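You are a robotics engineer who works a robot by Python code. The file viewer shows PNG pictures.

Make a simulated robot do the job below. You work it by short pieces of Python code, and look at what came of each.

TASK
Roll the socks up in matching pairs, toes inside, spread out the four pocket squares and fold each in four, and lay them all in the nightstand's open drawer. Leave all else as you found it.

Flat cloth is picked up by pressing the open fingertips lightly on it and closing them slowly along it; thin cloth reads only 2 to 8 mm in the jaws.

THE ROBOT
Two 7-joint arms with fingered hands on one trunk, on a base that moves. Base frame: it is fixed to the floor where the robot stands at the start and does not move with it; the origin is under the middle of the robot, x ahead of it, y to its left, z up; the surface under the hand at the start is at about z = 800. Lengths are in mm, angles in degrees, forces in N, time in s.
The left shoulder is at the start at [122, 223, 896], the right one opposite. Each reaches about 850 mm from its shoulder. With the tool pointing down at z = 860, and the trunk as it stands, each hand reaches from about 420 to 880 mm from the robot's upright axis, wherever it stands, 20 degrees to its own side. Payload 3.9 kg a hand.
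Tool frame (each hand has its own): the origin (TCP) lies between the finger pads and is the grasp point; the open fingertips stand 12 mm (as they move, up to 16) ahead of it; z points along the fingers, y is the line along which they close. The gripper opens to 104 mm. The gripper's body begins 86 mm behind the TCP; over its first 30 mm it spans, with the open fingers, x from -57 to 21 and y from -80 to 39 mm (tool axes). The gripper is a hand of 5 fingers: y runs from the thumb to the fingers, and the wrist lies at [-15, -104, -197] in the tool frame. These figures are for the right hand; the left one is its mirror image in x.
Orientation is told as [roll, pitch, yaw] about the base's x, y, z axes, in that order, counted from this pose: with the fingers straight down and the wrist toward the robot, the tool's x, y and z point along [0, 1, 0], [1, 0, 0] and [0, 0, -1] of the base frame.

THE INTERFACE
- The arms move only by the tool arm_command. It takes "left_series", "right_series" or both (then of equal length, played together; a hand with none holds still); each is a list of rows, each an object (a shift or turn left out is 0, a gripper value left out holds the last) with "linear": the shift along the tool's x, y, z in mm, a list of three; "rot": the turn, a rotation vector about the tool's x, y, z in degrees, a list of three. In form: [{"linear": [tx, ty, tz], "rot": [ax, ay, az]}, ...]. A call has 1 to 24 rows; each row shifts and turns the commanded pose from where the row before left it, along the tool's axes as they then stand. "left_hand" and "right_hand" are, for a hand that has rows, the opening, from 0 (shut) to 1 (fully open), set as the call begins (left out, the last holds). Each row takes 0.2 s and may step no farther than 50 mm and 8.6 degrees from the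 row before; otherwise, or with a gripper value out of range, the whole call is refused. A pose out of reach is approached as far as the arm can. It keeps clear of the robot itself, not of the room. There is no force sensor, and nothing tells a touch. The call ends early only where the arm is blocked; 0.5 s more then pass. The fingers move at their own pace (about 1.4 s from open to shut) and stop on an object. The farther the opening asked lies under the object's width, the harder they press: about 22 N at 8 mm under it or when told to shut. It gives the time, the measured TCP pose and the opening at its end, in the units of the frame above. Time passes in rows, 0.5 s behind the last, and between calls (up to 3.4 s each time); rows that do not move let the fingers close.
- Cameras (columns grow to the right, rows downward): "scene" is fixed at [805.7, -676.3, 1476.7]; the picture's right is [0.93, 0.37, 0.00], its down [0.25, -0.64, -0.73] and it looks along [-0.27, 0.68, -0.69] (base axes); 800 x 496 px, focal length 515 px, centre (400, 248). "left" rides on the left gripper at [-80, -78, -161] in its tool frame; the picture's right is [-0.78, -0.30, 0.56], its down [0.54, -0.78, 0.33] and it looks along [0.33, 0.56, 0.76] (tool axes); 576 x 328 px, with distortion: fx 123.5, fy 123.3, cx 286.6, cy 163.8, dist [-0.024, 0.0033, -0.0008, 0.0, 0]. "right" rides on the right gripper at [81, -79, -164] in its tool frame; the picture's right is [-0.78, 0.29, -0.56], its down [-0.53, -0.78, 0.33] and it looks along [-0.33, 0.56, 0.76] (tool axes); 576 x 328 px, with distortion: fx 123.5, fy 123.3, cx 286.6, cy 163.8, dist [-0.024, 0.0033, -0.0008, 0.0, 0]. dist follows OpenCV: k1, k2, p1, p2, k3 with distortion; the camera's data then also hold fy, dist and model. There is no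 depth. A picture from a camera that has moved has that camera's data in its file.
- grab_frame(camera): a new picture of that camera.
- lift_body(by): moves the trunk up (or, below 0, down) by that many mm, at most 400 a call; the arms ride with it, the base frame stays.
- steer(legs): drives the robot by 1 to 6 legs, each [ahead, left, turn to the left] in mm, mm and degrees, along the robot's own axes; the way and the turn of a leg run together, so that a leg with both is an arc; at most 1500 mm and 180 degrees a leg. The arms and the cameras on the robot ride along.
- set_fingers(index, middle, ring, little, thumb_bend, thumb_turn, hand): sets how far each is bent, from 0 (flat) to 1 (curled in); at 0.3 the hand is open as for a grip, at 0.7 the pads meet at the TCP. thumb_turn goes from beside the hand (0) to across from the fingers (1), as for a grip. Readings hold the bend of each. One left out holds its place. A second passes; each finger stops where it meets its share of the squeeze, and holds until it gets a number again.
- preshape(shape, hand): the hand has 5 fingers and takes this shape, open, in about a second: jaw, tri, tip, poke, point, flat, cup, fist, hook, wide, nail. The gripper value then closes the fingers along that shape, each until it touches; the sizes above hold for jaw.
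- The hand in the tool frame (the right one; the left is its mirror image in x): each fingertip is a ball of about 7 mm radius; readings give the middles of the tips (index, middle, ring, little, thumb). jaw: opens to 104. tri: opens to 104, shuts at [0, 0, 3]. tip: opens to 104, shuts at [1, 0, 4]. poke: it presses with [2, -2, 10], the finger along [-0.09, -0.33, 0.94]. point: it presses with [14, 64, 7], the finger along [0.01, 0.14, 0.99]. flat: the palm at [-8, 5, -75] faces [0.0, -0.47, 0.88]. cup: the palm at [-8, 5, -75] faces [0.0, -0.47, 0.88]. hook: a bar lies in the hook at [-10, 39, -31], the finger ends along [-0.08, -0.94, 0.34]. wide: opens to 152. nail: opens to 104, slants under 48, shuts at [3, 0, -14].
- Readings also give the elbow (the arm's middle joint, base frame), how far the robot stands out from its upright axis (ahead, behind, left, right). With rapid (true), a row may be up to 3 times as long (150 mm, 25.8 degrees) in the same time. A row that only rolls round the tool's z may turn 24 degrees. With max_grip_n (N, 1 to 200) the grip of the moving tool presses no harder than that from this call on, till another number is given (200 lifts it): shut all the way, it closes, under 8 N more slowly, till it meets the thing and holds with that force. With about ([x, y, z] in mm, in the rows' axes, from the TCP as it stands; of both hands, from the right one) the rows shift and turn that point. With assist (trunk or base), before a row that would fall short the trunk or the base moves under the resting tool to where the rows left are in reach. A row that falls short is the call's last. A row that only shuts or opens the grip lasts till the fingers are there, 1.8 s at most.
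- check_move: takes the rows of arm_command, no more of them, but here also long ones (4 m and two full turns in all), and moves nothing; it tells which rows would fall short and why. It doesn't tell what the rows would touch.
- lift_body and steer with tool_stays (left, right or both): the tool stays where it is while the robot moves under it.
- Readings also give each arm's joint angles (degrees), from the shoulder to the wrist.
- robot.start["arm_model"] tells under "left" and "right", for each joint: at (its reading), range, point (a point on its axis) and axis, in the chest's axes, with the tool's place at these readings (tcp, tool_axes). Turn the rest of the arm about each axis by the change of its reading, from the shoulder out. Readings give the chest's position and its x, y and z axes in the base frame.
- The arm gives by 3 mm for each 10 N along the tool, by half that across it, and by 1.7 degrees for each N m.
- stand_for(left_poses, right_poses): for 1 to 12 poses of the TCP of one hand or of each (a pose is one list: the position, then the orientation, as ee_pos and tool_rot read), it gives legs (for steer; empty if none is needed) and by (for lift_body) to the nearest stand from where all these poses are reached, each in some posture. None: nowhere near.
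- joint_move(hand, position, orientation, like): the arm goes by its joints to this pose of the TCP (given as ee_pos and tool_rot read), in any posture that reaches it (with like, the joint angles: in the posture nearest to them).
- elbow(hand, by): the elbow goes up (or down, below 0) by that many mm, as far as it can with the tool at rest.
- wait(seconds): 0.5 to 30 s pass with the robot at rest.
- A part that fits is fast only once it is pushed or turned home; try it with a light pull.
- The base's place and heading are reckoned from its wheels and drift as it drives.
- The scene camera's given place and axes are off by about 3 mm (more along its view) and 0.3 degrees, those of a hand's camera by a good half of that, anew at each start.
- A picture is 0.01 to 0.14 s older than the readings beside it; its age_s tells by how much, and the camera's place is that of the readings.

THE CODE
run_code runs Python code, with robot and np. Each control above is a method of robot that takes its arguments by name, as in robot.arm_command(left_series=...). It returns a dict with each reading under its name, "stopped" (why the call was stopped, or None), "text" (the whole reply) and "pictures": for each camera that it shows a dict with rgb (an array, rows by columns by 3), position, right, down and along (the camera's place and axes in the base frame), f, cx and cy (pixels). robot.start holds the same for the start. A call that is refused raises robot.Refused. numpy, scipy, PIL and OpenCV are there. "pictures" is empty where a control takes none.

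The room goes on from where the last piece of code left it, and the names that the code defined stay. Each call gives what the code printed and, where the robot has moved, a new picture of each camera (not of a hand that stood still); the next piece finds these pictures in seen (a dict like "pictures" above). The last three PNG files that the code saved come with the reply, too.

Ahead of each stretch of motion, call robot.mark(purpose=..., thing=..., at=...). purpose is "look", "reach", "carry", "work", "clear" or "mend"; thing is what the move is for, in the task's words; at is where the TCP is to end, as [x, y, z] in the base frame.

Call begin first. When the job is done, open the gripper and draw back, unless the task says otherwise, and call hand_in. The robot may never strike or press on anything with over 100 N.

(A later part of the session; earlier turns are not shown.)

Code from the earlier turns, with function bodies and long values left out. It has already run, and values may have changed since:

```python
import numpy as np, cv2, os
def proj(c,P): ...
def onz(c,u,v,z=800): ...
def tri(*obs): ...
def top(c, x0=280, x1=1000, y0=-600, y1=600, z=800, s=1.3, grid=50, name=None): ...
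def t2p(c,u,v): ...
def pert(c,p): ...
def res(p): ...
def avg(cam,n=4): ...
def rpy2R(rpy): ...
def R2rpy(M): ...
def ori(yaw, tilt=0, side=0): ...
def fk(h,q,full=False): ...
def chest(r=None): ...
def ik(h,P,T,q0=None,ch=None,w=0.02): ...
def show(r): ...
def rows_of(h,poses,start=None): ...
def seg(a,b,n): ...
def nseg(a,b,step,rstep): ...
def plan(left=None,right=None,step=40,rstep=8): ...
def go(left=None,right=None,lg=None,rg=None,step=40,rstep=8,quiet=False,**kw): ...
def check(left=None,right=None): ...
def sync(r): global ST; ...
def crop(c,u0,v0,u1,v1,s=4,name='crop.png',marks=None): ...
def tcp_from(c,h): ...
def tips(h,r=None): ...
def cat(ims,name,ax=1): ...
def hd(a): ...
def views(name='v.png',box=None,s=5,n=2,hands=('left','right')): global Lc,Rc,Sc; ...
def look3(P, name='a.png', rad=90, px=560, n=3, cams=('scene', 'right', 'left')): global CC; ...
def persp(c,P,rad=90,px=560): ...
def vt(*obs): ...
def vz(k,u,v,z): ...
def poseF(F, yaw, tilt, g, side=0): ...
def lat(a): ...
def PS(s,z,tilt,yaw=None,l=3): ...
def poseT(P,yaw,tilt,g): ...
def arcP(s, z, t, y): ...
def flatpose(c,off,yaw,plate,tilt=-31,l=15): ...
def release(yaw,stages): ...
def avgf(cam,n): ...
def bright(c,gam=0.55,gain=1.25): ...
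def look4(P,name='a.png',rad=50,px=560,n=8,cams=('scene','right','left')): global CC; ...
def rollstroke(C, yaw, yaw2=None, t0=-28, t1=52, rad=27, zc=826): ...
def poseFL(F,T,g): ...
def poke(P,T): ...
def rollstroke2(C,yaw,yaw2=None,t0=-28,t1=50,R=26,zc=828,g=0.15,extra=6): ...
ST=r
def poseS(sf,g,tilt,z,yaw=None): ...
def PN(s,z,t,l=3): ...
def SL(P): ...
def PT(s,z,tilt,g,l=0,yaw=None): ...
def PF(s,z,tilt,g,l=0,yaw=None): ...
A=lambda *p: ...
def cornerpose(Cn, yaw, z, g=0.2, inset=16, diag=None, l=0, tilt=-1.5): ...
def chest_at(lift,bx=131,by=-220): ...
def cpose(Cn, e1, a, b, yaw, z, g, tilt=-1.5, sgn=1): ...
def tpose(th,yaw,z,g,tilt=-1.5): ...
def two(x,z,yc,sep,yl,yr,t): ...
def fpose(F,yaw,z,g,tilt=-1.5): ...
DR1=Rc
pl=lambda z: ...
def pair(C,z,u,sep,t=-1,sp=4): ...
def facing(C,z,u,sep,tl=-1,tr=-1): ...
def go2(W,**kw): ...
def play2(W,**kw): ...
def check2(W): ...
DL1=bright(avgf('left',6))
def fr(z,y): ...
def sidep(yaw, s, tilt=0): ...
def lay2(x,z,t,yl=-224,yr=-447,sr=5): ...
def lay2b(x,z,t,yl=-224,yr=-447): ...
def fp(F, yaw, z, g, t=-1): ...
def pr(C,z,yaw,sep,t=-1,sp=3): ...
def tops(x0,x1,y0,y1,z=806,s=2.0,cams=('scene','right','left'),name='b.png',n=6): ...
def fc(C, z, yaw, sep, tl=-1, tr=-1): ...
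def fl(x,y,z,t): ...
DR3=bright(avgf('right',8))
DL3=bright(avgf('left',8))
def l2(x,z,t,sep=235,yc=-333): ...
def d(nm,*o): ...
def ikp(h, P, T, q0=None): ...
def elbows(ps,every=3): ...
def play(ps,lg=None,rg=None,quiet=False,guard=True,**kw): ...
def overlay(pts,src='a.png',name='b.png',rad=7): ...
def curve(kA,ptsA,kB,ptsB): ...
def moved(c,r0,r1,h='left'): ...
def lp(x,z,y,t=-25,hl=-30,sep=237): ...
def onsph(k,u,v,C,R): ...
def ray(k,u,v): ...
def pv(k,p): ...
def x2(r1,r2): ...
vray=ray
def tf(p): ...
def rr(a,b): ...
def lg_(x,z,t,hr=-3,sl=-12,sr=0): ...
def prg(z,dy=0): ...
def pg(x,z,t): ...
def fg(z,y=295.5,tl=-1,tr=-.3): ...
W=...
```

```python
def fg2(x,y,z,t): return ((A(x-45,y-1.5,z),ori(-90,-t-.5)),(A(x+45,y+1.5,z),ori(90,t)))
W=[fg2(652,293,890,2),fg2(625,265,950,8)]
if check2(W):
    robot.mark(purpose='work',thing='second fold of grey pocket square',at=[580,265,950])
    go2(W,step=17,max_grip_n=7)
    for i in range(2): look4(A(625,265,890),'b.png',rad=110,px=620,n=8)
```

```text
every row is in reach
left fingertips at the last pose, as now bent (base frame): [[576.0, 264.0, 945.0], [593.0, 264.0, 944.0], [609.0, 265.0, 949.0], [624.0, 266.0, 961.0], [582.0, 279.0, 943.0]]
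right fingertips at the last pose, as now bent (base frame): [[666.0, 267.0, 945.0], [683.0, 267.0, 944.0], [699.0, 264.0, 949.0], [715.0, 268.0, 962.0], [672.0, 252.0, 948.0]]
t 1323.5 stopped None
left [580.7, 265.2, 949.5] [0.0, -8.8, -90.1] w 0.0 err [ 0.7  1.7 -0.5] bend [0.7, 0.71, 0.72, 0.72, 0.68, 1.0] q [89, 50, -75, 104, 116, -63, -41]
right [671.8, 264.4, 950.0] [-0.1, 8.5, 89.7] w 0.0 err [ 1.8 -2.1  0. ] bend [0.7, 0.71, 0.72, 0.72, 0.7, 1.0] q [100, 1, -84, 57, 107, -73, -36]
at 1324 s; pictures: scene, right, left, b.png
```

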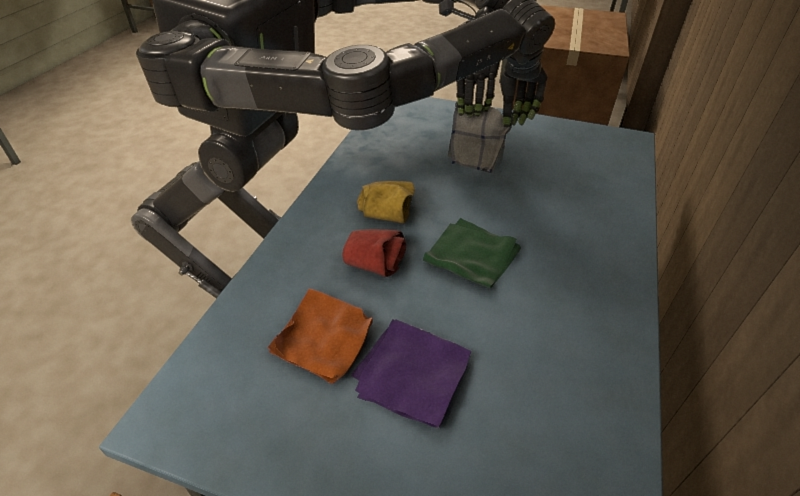

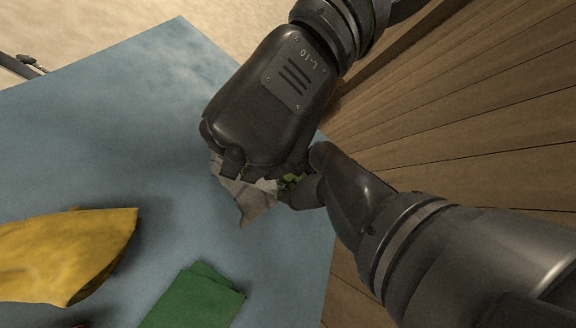

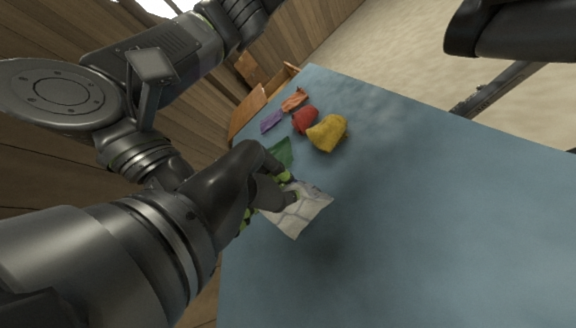

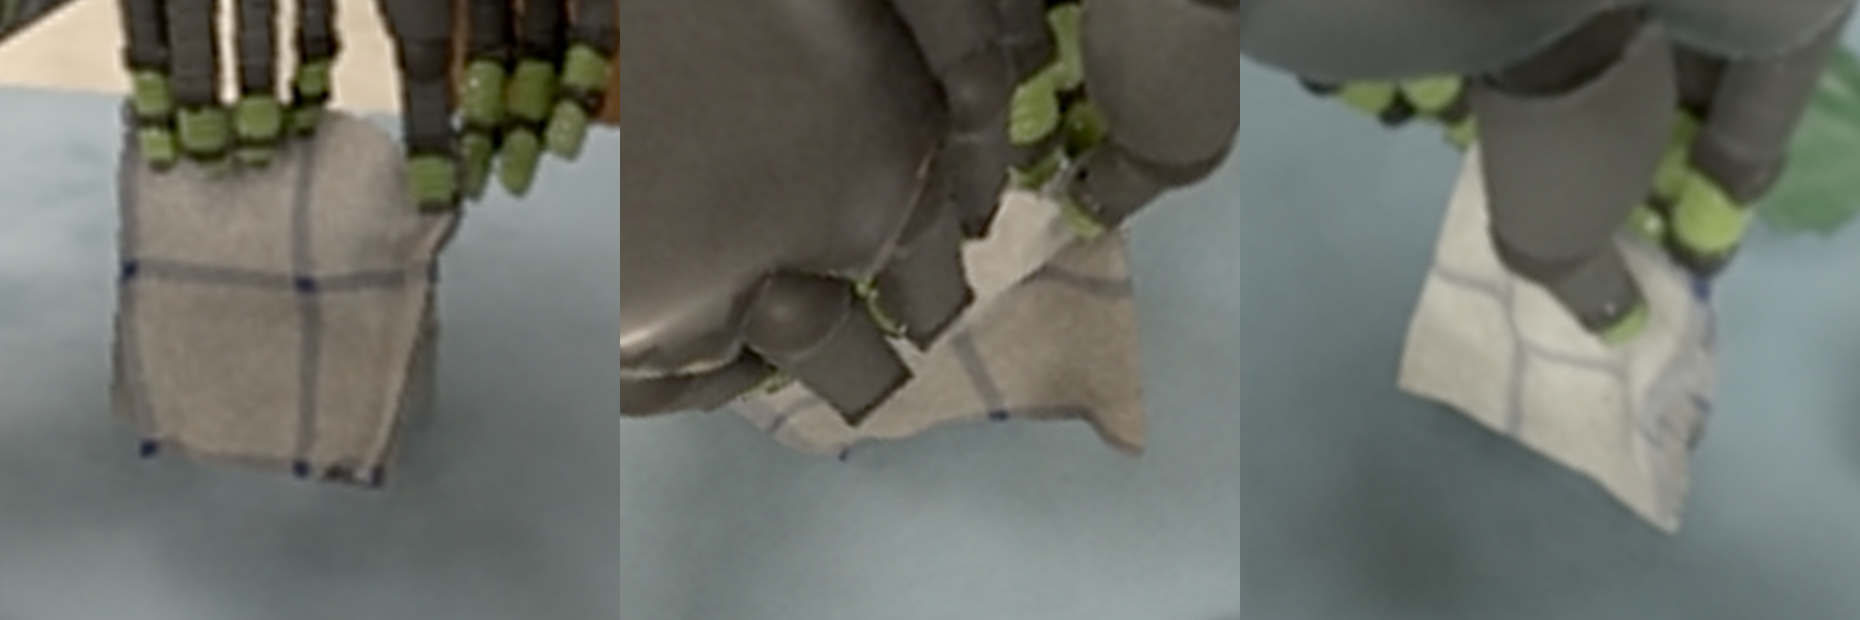

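```python
for nm,o in dict(B=(('scene',147,452),('right',843,457)),mid=(('scene',302,467),('right',997,415)),cre=(('scene',380,485),('right',1142,452)),
   P1=(('scene',435,415),('left',1397,385)),P2=(('scene',113,415),('left',1677,533))).items(): print(nm,vt(*o))
def lay(xc,y0,t=22):
    return [fg2(xc,y0,948,t*.7),fg2(xc,y0+7,925,t),fg2(xc,y0+33,898,t),fg2(xc,y0+90,884,t),fg2(xc,y0+145,846,t-2),fg2(xc,y0+188,827,t-6)]
for xc,y0 in ((560,182),(575,178)):
    W=lay(xc,y0);print(xc,y0,check2(W),ikp('right',*W[-1][1]))
```

```text
B (array([568.7, 244.4, 835.8]), [0.3, 0.3])
mid (array([629.8, 223.1, 851.2]), [0.4, 0.4])
cre (array([663.2, 183.2, 874.6]), [1.3, 1.3])
P1 (array([668.7, 308.5, 825.6]), [4.9, 4.9])
P2 (array([549.9, 267.8, 834.3]), [0.6, 0.6])
every row is in reach
left fingertips at the last pose, as now bent (base frame): [[511.0, 367.0, 822.0], [528.0, 368.0, 821.0], [544.0, 370.0, 826.0], [559.0, 373.0, 837.0], [516.0, 382.0, 818.0]]
right fingertips at the last pose, as now bent (base frame): [[602.0, 371.0, 821.0], [619.0, 371.0, 820.0], [635.0, 368.0, 825.0], [651.0, 374.0, 837.0], [608.0, 357.0, 825.0]]
560 182 True (array([ 89., -18., -90.,  48.,  93., -68., -28.]), 0.0, 0.0, array([ 472.,   61., 1063.]))
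every row is in reach
left fingertips at the last pose, as now bent (base frame): [[526.0, 363.0, 822.0], [543.0, 364.0, 821.0], [559.0, 366.0, 826.0], [574.0, 369.0, 837.0], [531.0, 378.0, 818.0]]
right fingertips at the last pose, as now bent (base frame): [[617.0, 367.0, 821.0], [634.0, 367.0, 820.0], [650.0, 364.0, 825.0], [666.0, 370.0, 837.0], [623.0, 353.0, 826.0]]
575 178 True (array([ 89., -19., -90.,  43.,  94., -69., -32.]), 0.0, 0.0, array([ 470.,   68., 1064.]))
at 1324 s; pictures: scene
```

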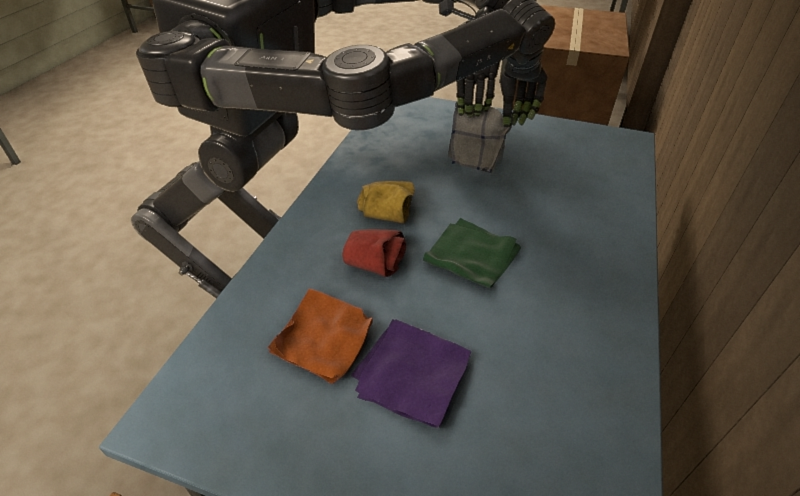

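```python
xc,y0=578,192
W=[fg2(xc,y0,950,32),fg2(xc,y0+8,925,32),fg2(xc,y0+35,898,32),fg2(xc,y0+92,882,28),fg2(xc,y0+143,846,22),fg2(xc,y0+180,827,17)]
ok=check2(W);print(elbows(plan([w[0] for w in W],[w[1] for w in W])))
if ok:
    robot.mark(purpose='work',thing='second fold of grey pocket square',at=[xc-45,y0+180,827])
    go2(W,step=[20,12,14,18,17,13],max_grip_n=7)
    a=top(bright(avgf('scene',8)),460,700,180,440,z=809,s=2.6,grid=20)
    b=top(bright(avgf('right',8)),460,700,180,440,z=809,s=2.6,grid=20)
    c=top(bright(avgf('left',8)),460,700,180,440,z=809,s=2.6,grid=20);cat([a,b,c],'a.png')
```

```text
every row is in reach
left fingertips at the last pose, as now bent (base frame): [[529.0, 369.0, 822.0], [546.0, 370.0, 821.0], [562.0, 372.0, 825.0], [577.0, 375.0, 837.0], [534.0, 384.0, 817.0]]
right fingertips at the last pose, as now bent (base frame): [[620.0, 373.0, 821.0], [637.0, 372.0, 820.0], [653.0, 370.0, 825.0], [669.0, 376.0, 837.0], [626.0, 358.0, 826.0]]
{'left': array([[ 397.,  617., 1013.],
       [ 356.,  596.,  918.],
       [ 306.,  621.,  906.],
       [ 282.,  651.,  929.],
       [ 278.,  659.,  938.]]), 'right': array([[ 493.,  -49., 1139.],
       [ 490.,  -47., 1159.],
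       [ 486.,   24., 1111.],
       [ 470.,   71., 1073.],
       [ 463.,   85., 1066.]])}
t 1329.5 stopped None
left [533.4, 371.8, 825.8] [-0.2, -18.0, -89.9] w 0.0 err [ 0.4  1.3 -1.2] bend [0.7, 0.71, 0.72, 0.72, 0.68, 1.0] q [59, 69, -66, 105, 127, -57, -74]
right [625.5, 370.5, 825.6] [-0.1, 17.5, 89.9] w 0.0 err [ 2.5 -3.  -1.4] bend [0.7, 0.71, 0.72, 0.72, 0.7, 1.0] q [89, -21, -90, 38, 94, -70, -33]
at 1329 s; pictures: scene, right, left
```

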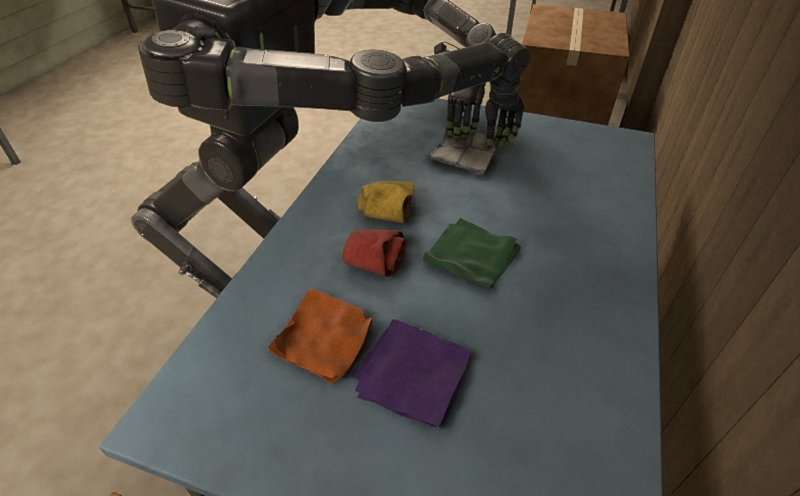

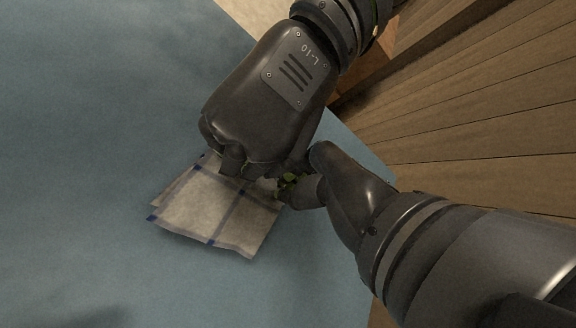

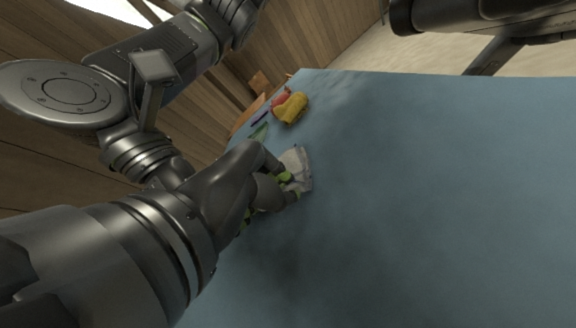

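```python
y1=y0+180
W=[fg2(xc,y1+a,827+b,t) for a,b,t in ((1,1,17),(4,3,16),(8,7,14),(12,14,12),(14,26,10),(14,45,7),(8,70,3))]
if check2(W):
    robot.mark(purpose='clear',thing='grey pocket square',at=[xc-45,y1+8,897])
    play2(W,lg=.3,rg=.3,max_grip_n=7)
    a=top(bright(avgf('scene',8)),460,700,190,430,z=811,s=2.6,grid=20)
    b=top(bright(avgf('right',8)),460,700,190,430,z=811,s=2.6,grid=20)
    c=top(bright(avgf('left',8)),460,700,190,430,z=811,s=2.6,grid=20);cat([a,b,c],'a.png')
    look4(A(575,315,815),'b.png',rad=110,px=620,n=8)
```

```text
every row is in reach
left fingertips at the last pose, as now bent (base frame): [[529.0, 378.0, 892.0], [546.0, 379.0, 891.0], [562.0, 380.0, 895.0], [577.0, 380.0, 907.0], [534.0, 394.0, 891.0]]
right fingertips at the last pose, as now bent (base frame): [[620.0, 382.0, 891.0], [637.0, 382.0, 890.0], [653.0, 379.0, 895.0], [669.0, 382.0, 908.0], [626.0, 367.0, 892.0]]
t 1331.9 stopped None
left [533.8, 380.0, 895.6] [0.1, -3.7, -90.0] w 31.4 err [ 0.8  1.5 -1.4] bend [0.57, 0.58, 0.58, 0.58, 0.58, 1.0] q [76, 68, -68, 112, 115, -68, -51]
right [625.1, 379.3, 895.6] [-0.3, 3.3, 90.0] w 30.4 err [ 2.1 -2.2 -1.4] bend [0.57, 0.57, 0.58, 0.58, 0.58, 1.0] q [92, -11, -83, 54, 98, -64, -30]
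at 1332 s; pictures: scene, right, left, a.png, b.png
```

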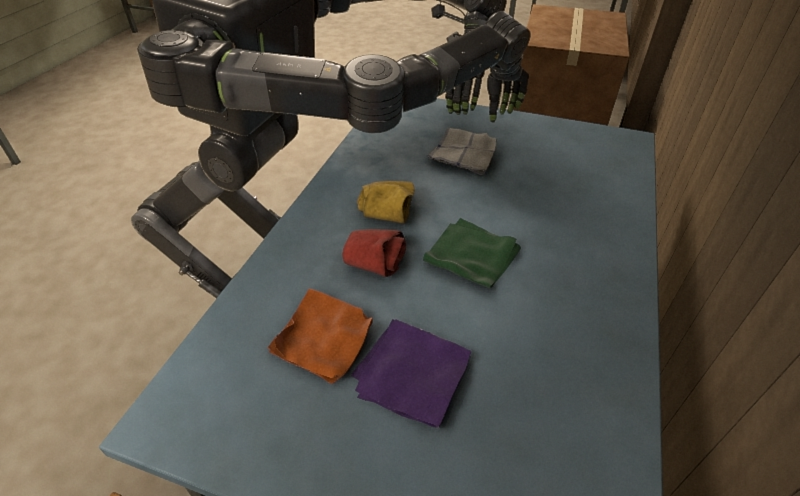

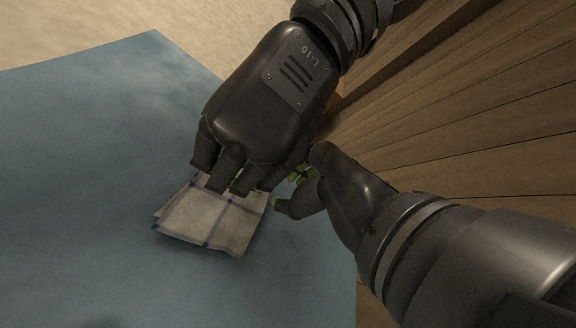

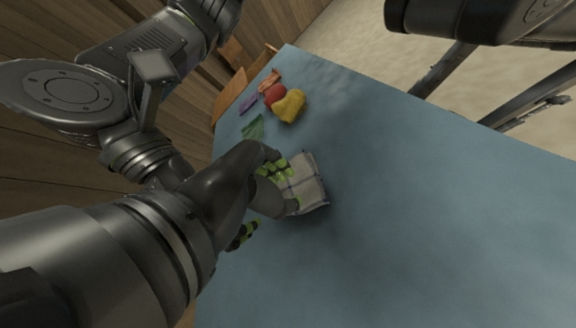

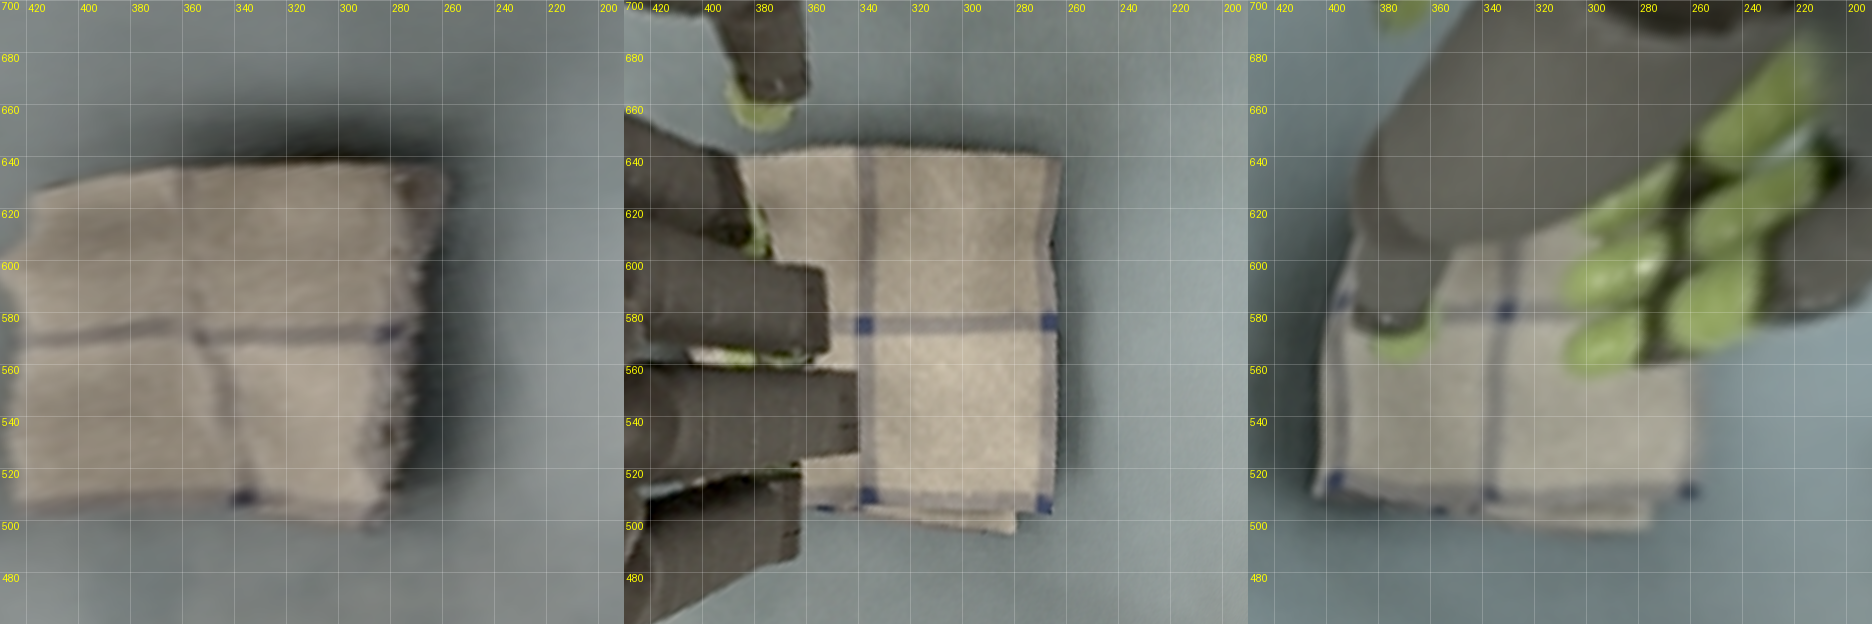

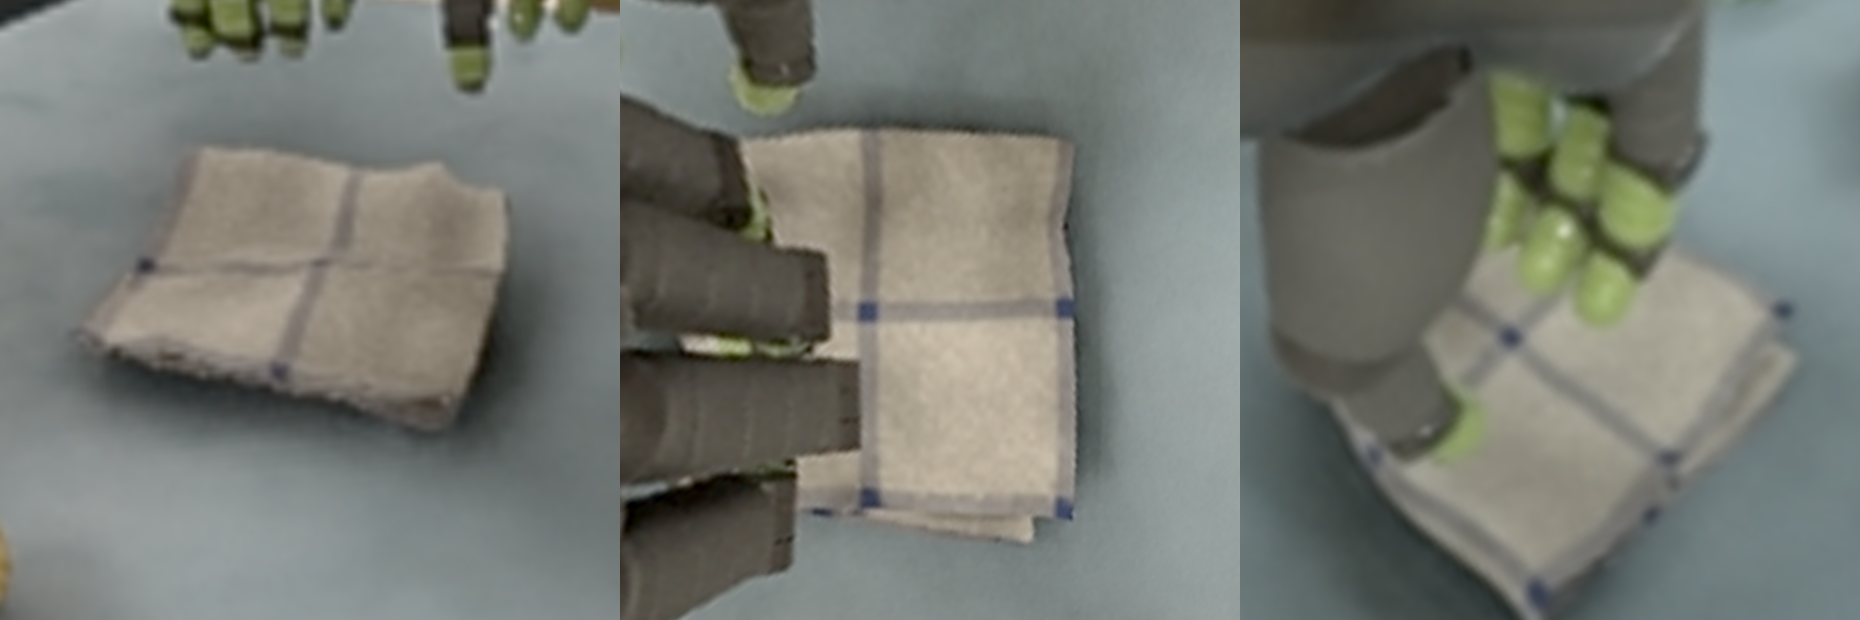

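```python
ims=[]
for nm in ('DR1','DL1','DR2','DR3','DL3'):
    c=globals()[nm];print(nm,np.round(c['position']))
CC={}
for nm in ('DR1','DR2','DR3'):
    CC[nm]=globals()[nm];ims.append(persp(CC[nm],A(500,-750,720),300,620))
cat(ims,'a.png')
cat([persp(globals()[nm],A(500,-750,720),300,620) for nm in ('DL1','DL3')],'b.png')
```

```text
DR1 [ 458. -418. 1013.]
DL1 [ 497. -409.  995.]
DR2 [ 591. -602.  955.]
DR3 [ 478. -561. 1081.]
DL3 [ 388. -420. 1015.]
at 1332 s; pictures: a.png, b.png
```

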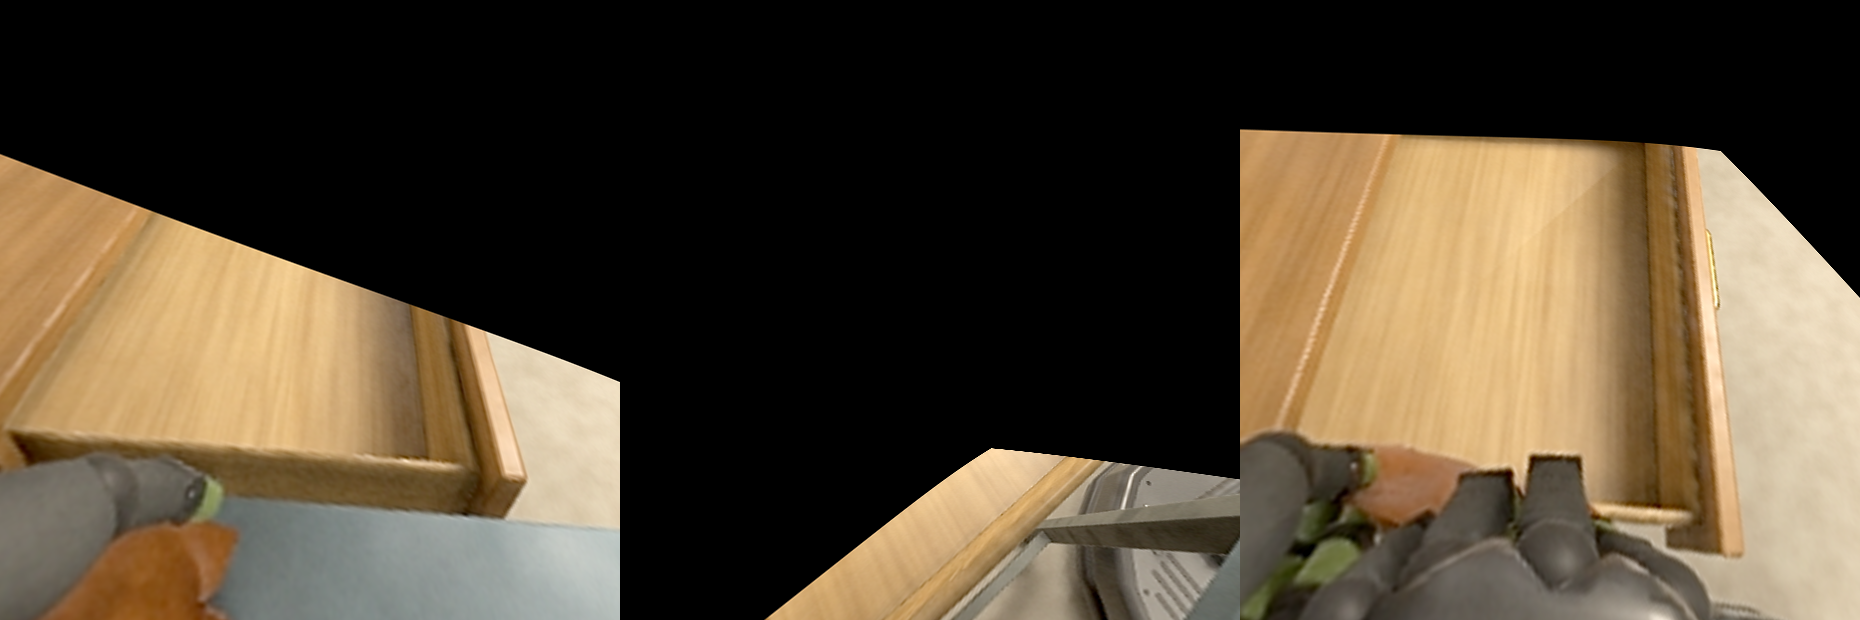

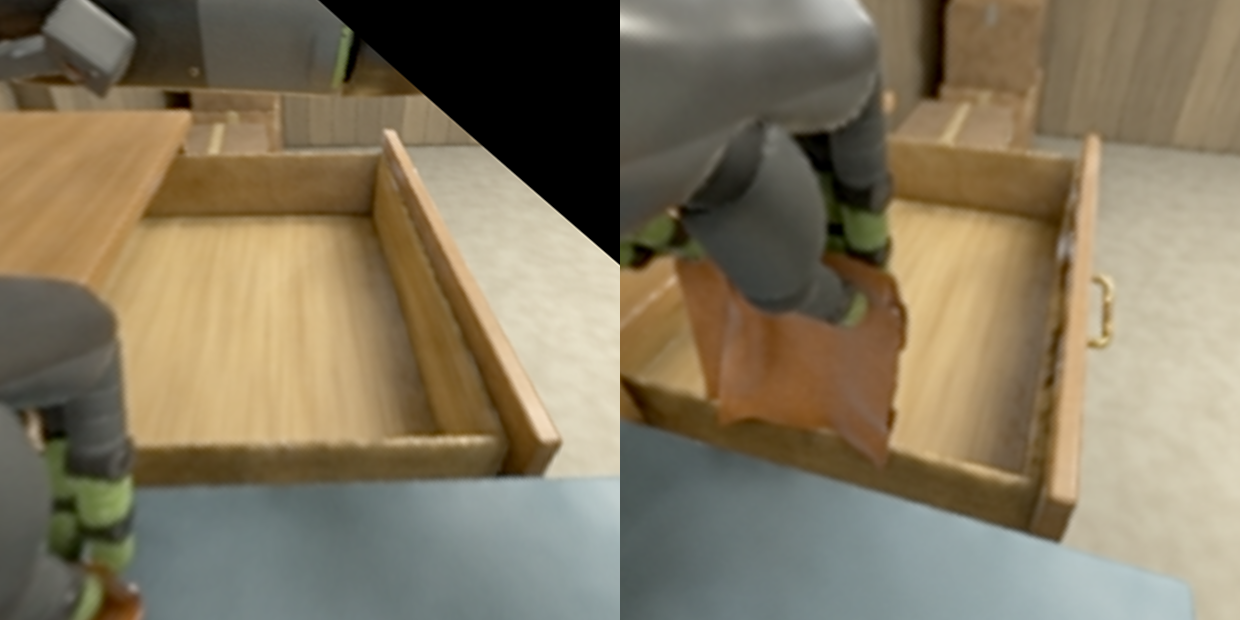

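```python
CC={'DL1':DL1,'DL3':DL3,'DR1':DR1,'DR3':DR3}
ims=[persp(CC[k],A(500,-750,720),300,620) for k in CC]
def q(nm,*o):
    o2=[(k,u+list(CC).index(k)*620,v) for k,u,v in o];P,e=vt(*o2);print(nm,P,e);return P
q('front panel near outer top',('DL1',560,441),('DL3',455,503),('DR1',525,479),('DR3',503,554))
q('front panel near inner top',('DL1',541,443),('DL3',431,497),('DR1',503,477),('DR3',482,554))
q('front panel far outer top',('DL1',394,129),('DL3',481,135))
q('floor far-front corner',('DL1',373,214),('DL3',440,224))
q('far wall top front',('DL1',378,154),('DL3',452,159))
q('near wall top front',('DL1',500,437),('DL3',420,482),('DR1',473,468),('DR3',452,518))
```

```text
front panel near outer top [ 355.4 -563.5  774.2] [1.1, 0.3, 1.2, 0.1]
front panel near inner top [ 368.1 -561.8  775.6] [0.7, 0.4, 0.7, 0.7]
front panel far outer top [  374.2 -1128.8   773.9] [0.2, 0.2]
floor far-front corner [  403.6 -1060.2   664.2] [0.8, 0.8]
far wall top front [  404.8 -1062.    760.1] [0.7, 0.7]
near wall top front [ 376.1 -583.   749.4] [1.8, 3.4, 2.1, 3.0]
at 1332 s; pictures: none, as the robot has not moved
```

```python
def line(nm,*obs,ys=(-600,-1050)):
    N=[];b=[]
    for k,p1,p2 in obs:
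        off=list(CC).index(k)*620
        o,d1=vray(k,p1[0]+off,p1[1]);_,d2=vray(k,p2[0]+off,p2[1]);n=np.cross(d1,d2);n/=np.linalg.norm(n);N.append(n);b.append(n@o)
    N=np.array(N);b=np.array(b)
    for y in ys:
        s,*_=np.linalg.lstsq(N[:,[0,2]],b-N[:,1]*y,rcond=None);print(nm,y,s.round(1),(N[:,[0,2]]@s+N[:,1]*y-b).round(1))
line('floor/front',('DL1',(373,214),(437,433)),('DL3',(440,224),(402,472)),('DR1',(412,305),(428,456)),('DR3',(406,143),(421,505)))
line('panel outer top',('DL1',(394,129),(560,441)),('DL3',(481,135),(455,503)),('DR1',(478,328),(525,479)),('DR3',(455,150),(503,554)))
line('top front edge',('DL1',(186,112),(86,282)),('DR1',(135,207),(0,390)),('DR3',(150,135),(40,425)))
def z_(k,u,v,z): return onz(*vt((k,u+list(CC).index(k)*620,v)),z).round()
for z in (650,660,670): print(z,z_('DL1',373,214,z),z_('DL1',145,217,z),z_('DL3',440,224,z),z_('DL3',275,200,z),z_('DR3',406,143,z))
print('panel far',z_('DL1',394,129,774),z_('DL3',481,135,774))
print('far wall top',z_('DL1',378,154,750),z_('DL1',185,155,750),z_('DL3',452,159,750))
print('near wall top',z_('DR1',10,430,750),z_('DR1',465,463,750),z_('DL1',135,445,750),z_('DL1',495,435,750))
print('top corner',z_('DL1',190,112,800))
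```

```text
floor/front -600 [380.7 651. ] [-1.2 -0.6 -0.7  2.5]
floor/front -1050 [401.5 667.2] [-2.6 -1.7  3.6  0.7]
panel outer top -600 [356.6 773.3] [ 0.7  0.3 -1.2  0.1]
panel outer top -1050 [373.4 766.1] [ 6.   3.1 -9.5  0.6]
top front edge -600 [660.4 801.4] [ 0.1 -0.1 -0. ]
top front edge -1050 [655.4 834.3] [-2.5  1.4  1.1]
650 [  400. -1090.   650.] [  772. -1075.   650.] [  404. -1084.   650.] [  672. -1076.   650.] [  398. -1077.   650.]
660 [  402. -1070.   660.] [  764. -1056.   660.] [  404. -1066.   660.] [  664. -1058.   660.] [  400. -1065.   660.]
670 [  405. -1050.   670.] [  756. -1037.   670.] [  403. -1048.   670.] [  656. -1040.   670.] [  402. -1053.   670.]
panel far [  374. -1129.   774.] [  374. -1128.   774.]
far wall top [  401. -1088.   750.] [  691. -1081.   750.] [  406. -1090.   750.]
near wall top [ 680. -570.  750.] [ 381. -583.  750.] [ 608. -576.  750.] [ 380. -586.  750.]
top corner [  684. -1122.   800.]
at 1332 s; pictures: none, as the robot has not moved
```

```python
Tg=ori(90,1.5);Pg=A(571,401,811.8)
Lw=[(A(515,415,930),ori(-80,-5)),(A(470,530,1000),ori(-35,-18)),(A(430,630,1040),ori(5,-28))]
Rw=[(A(618,385,897),ori(90,3)),(A(578,400,870),Tg),(Pg+A(0,0,22),Tg)]
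W=list(zip(Lw,Rw))
ok=check2(W);print(elbows(plan(Lw,Rw)));print(ikp('left',*Lw[-1]))
if ok:
    robot.mark(purpose='reach',thing='folded grey pocket square',at=Pg.tolist())
    go2(W,step=40,rstep=8.4,rg=.38,lg=.3,max_grip_n=7)
    look4(A(572,395,820),'a.png',rad=80,px=620,n=8)
```

```text
every row is in reach
left fingertips at the last pose, as now bent (base frame): [[454.0, 629.0, 1045.0], [453.0, 645.0, 1045.0], [449.0, 661.0, 1048.0], [444.0, 677.0, 1060.0], [412.0, 631.0, 1024.0]]
right fingertips at the last pose, as now bent (base frame): [[568.0, 422.0, 827.0], [585.0, 422.0, 827.0], [602.0, 422.0, 831.0], [616.0, 424.0, 843.0], [574.0, 375.0, 830.0]]
{'left': array([[ 291.,  697., 1051.],
       [ 187.,  723., 1106.],
       [  88.,  712., 1093.],
       [  23.,  683., 1056.],
       [  -1.,  656., 1005.],
       [  -1.,  650.,  989.]]), 'right': array([[ 485.,   26., 1092.],
       [ 486.,   23., 1087.],
       [ 486.,   18., 1076.],
       [ 485.,   17., 1063.],
       [ 483.,   17., 1050.],
       [ 482.,   17., 1045.]])}
(array([127., 133., -85., 140.,  83., -61.,  14.]), 0.0, 0.0, array([ -4., 649., 993.]))
t 1335.9 stopped None
left [431.0, 631.8, 1037.0] [-0.5, -28.0, 5.0] w 31.4 err [ 1.   1.8 -3. ] bend [0.57, 0.58, 0.58, 0.58, 0.58, 1.0] q [64, 147, -68, 140, 105, -8, 6]
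right [573.6, 399.1, 832.2] [-0.2, 2.0, 90.0] w 38.0 err [ 2.6 -1.9 -1.6] bend [0.54, 0.54, 0.55, 0.55, 0.55, 1.0] q [86, -10, -89, 65, 92, -54, -20]
at 1336 s; pictures: scene, right, left, a.png
```

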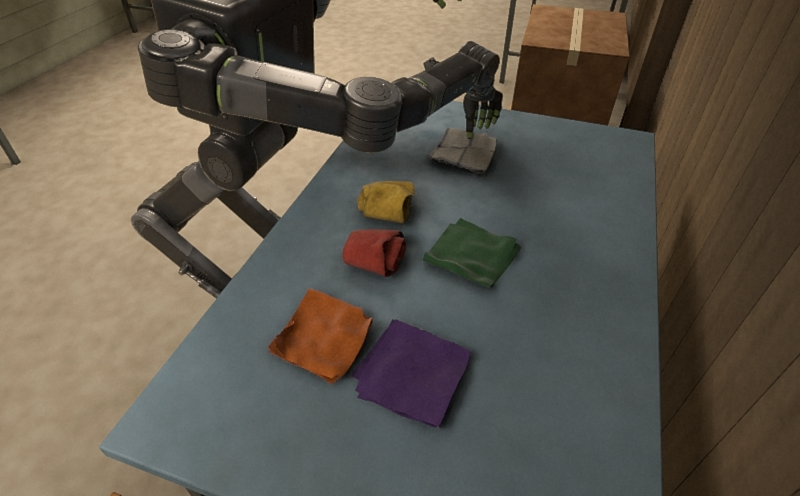

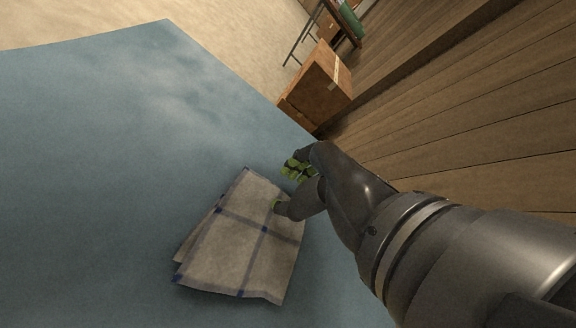

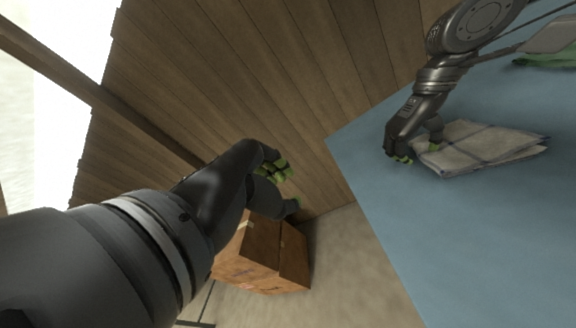

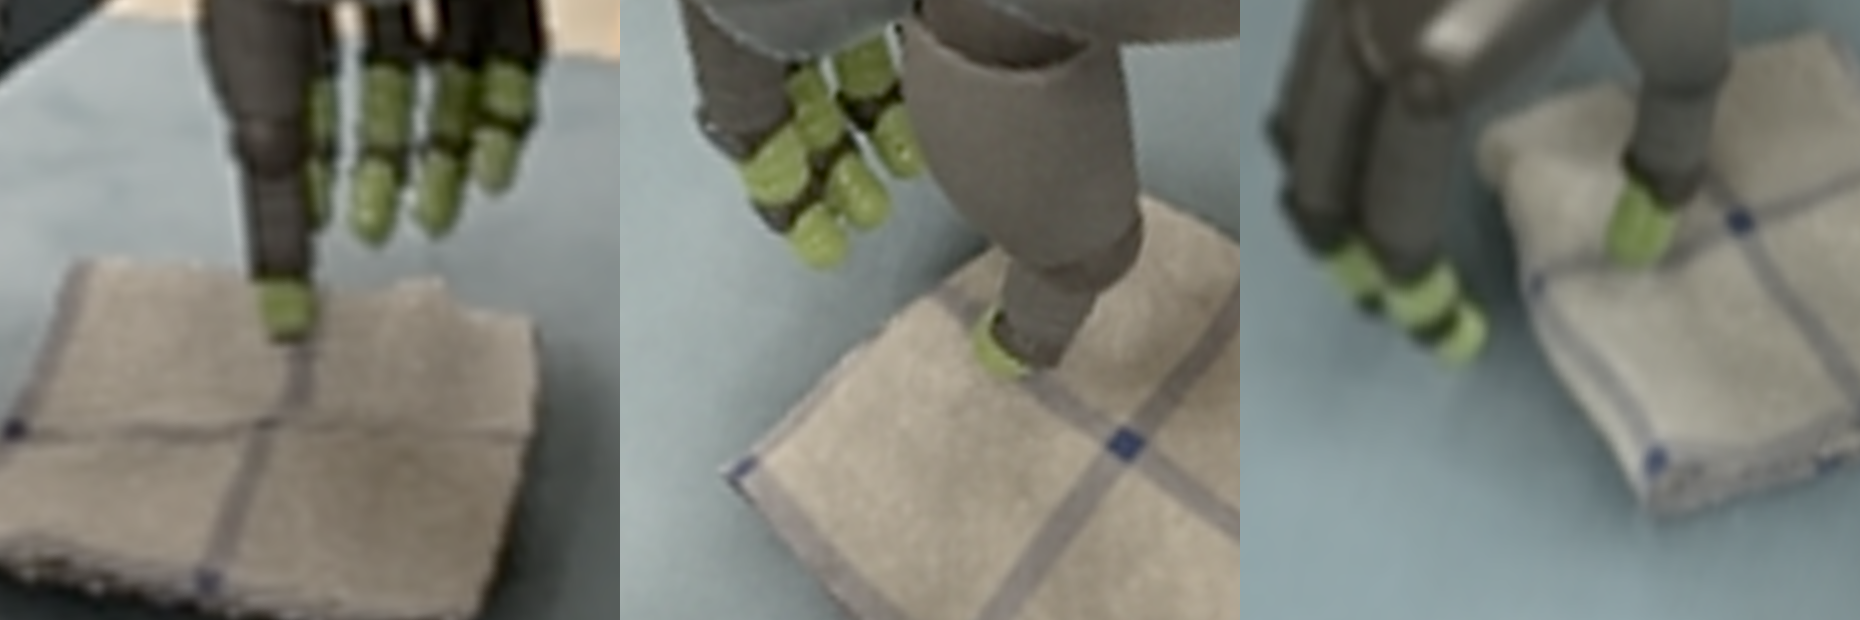

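```python
print(ST['left_elbow'])
Pg=A(571,398,812.5)
play(dict(right=[(Pg+A(0,1,z),Tg) for z in (12,5,0)]),max_grip_n=7)
play(dict(right=[(Pg,Tg)]*7),rg=0,max_grip_n=7)
look4(A(572,395,820),'a.png',rad=80,px=620,n=6)
```

```text
[-43.0, 591.0, 1247.0]
t 1336.7 stopped None
left [430.7, 632.0, 1037.4] [-0.4, -28.1, 5.0] w 31.4 err [ 0.7  2.  -2.6] bend [0.57, 0.58, 0.58, 0.58, 0.58, 1.0] q [64, 146, -68, 140, 105, -8, 6]
right [573.9, 397.0, 813.3] [-0.2, 1.8, 90.0] w 38.3 err [ 2.9 -2.   0.8] bend [0.55, 0.55, 0.55, 0.55, 0.55, 1.0] q [84, -9, -90, 64, 90, -53, -22]
t 1338.6 stopped None
left [430.8, 632.5, 1037.7] [-0.5, -28.2, 5.0] w 31.4 err [ 0.8  2.5 -2.3] bend [0.57, 0.58, 0.58, 0.58, 0.58, 1.0] q [64, 146, -68, 140, 105, -8, 5]
right [573.1, 396.7, 813.7] [-0.3, 1.9, 90.0] w 0.0 err [ 2.1 -1.3  1.2] bend [0.7, 0.71, 0.71, 0.72, 0.69, 1.0] q [84, -9, -90, 64, 90, -53, -21]
at 1339 s; pictures: scene, right, a.png
```

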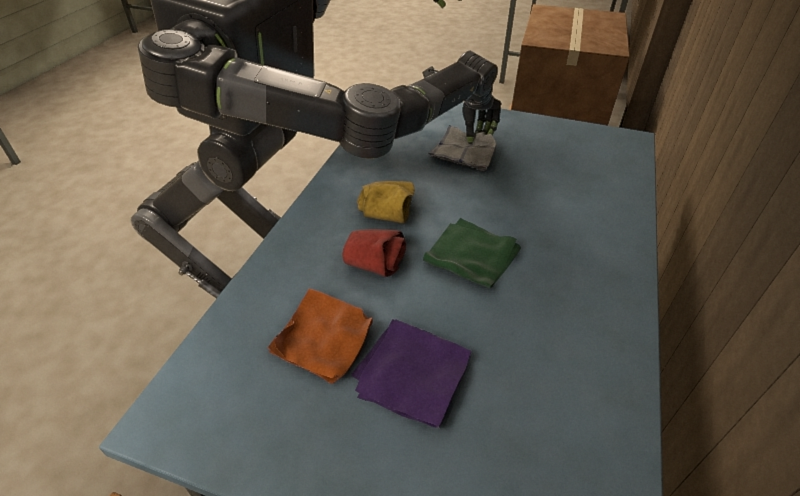

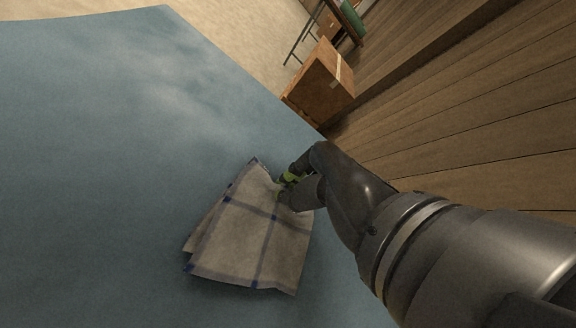

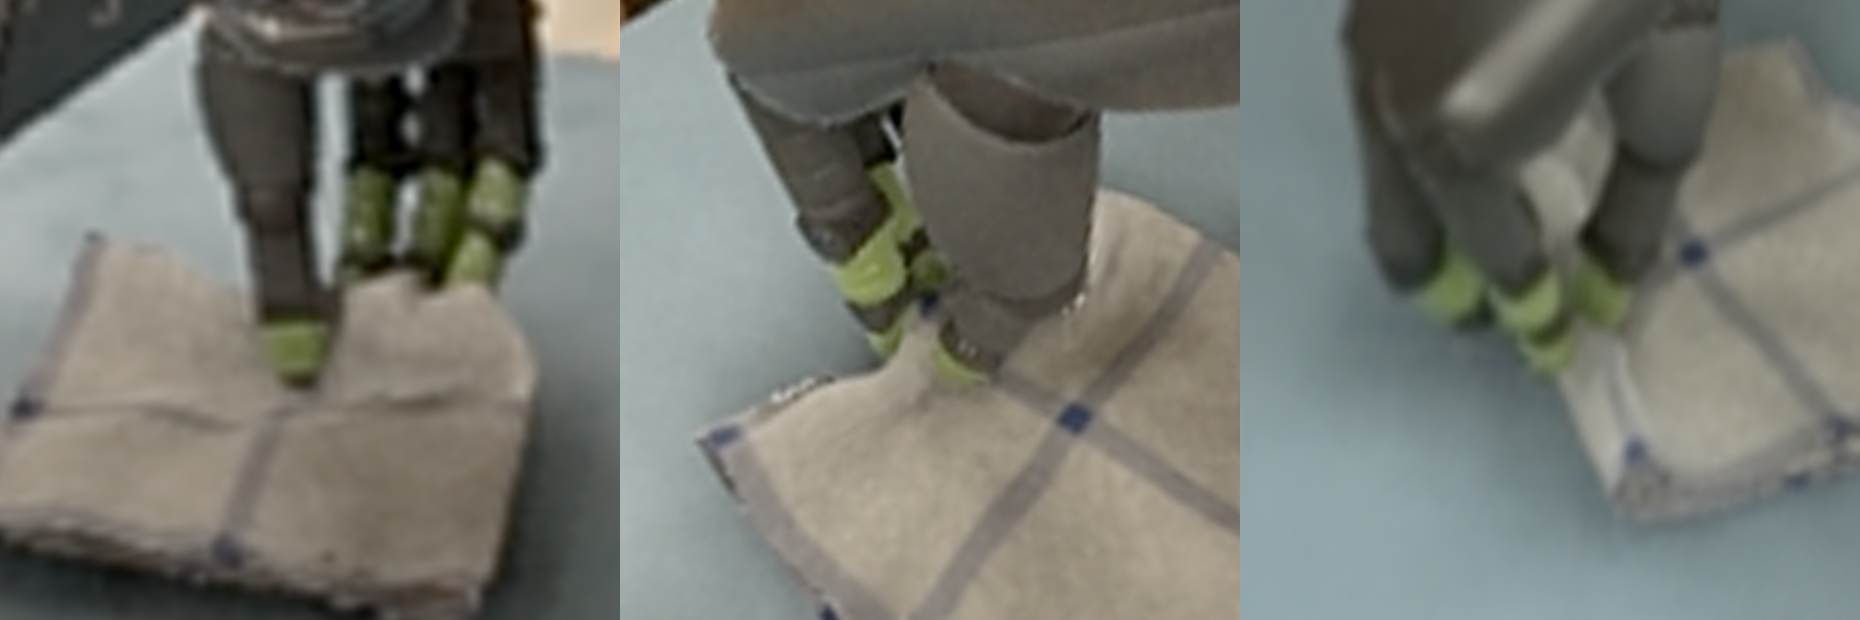

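```python
robot.mark(purpose='carry',thing='folded grey pocket square',at=[571,390,858])
play(dict(right=[(Pg+A(0,-z*.15,z),Tg) for z in (4,10,19,31,45)]),max_grip_n=7)
look4(A(572,360,835),'a.png',rad=100,px=620,n=6)
```

```text
t 1340.2 stopped None
left [431.2, 632.4, 1037.6] [-0.4, -28.1, 5.0] w 31.4 err [ 1.2  2.4 -2.4] bend [0.57, 0.58, 0.58, 0.58, 0.58, 1.0] q [65, 146, -67, 140, 105, -8, 5]
right [573.5, 388.3, 856.1] [-0.3, 1.9, 90.0] w 0.0 err [ 2.5 -2.9 -1.4] bend [0.7, 0.71, 0.72, 0.72, 0.69, 1.0] q [89, -7, -88, 68, 93, -56, -19]
at 1340 s; pictures: scene, right, a.png
```

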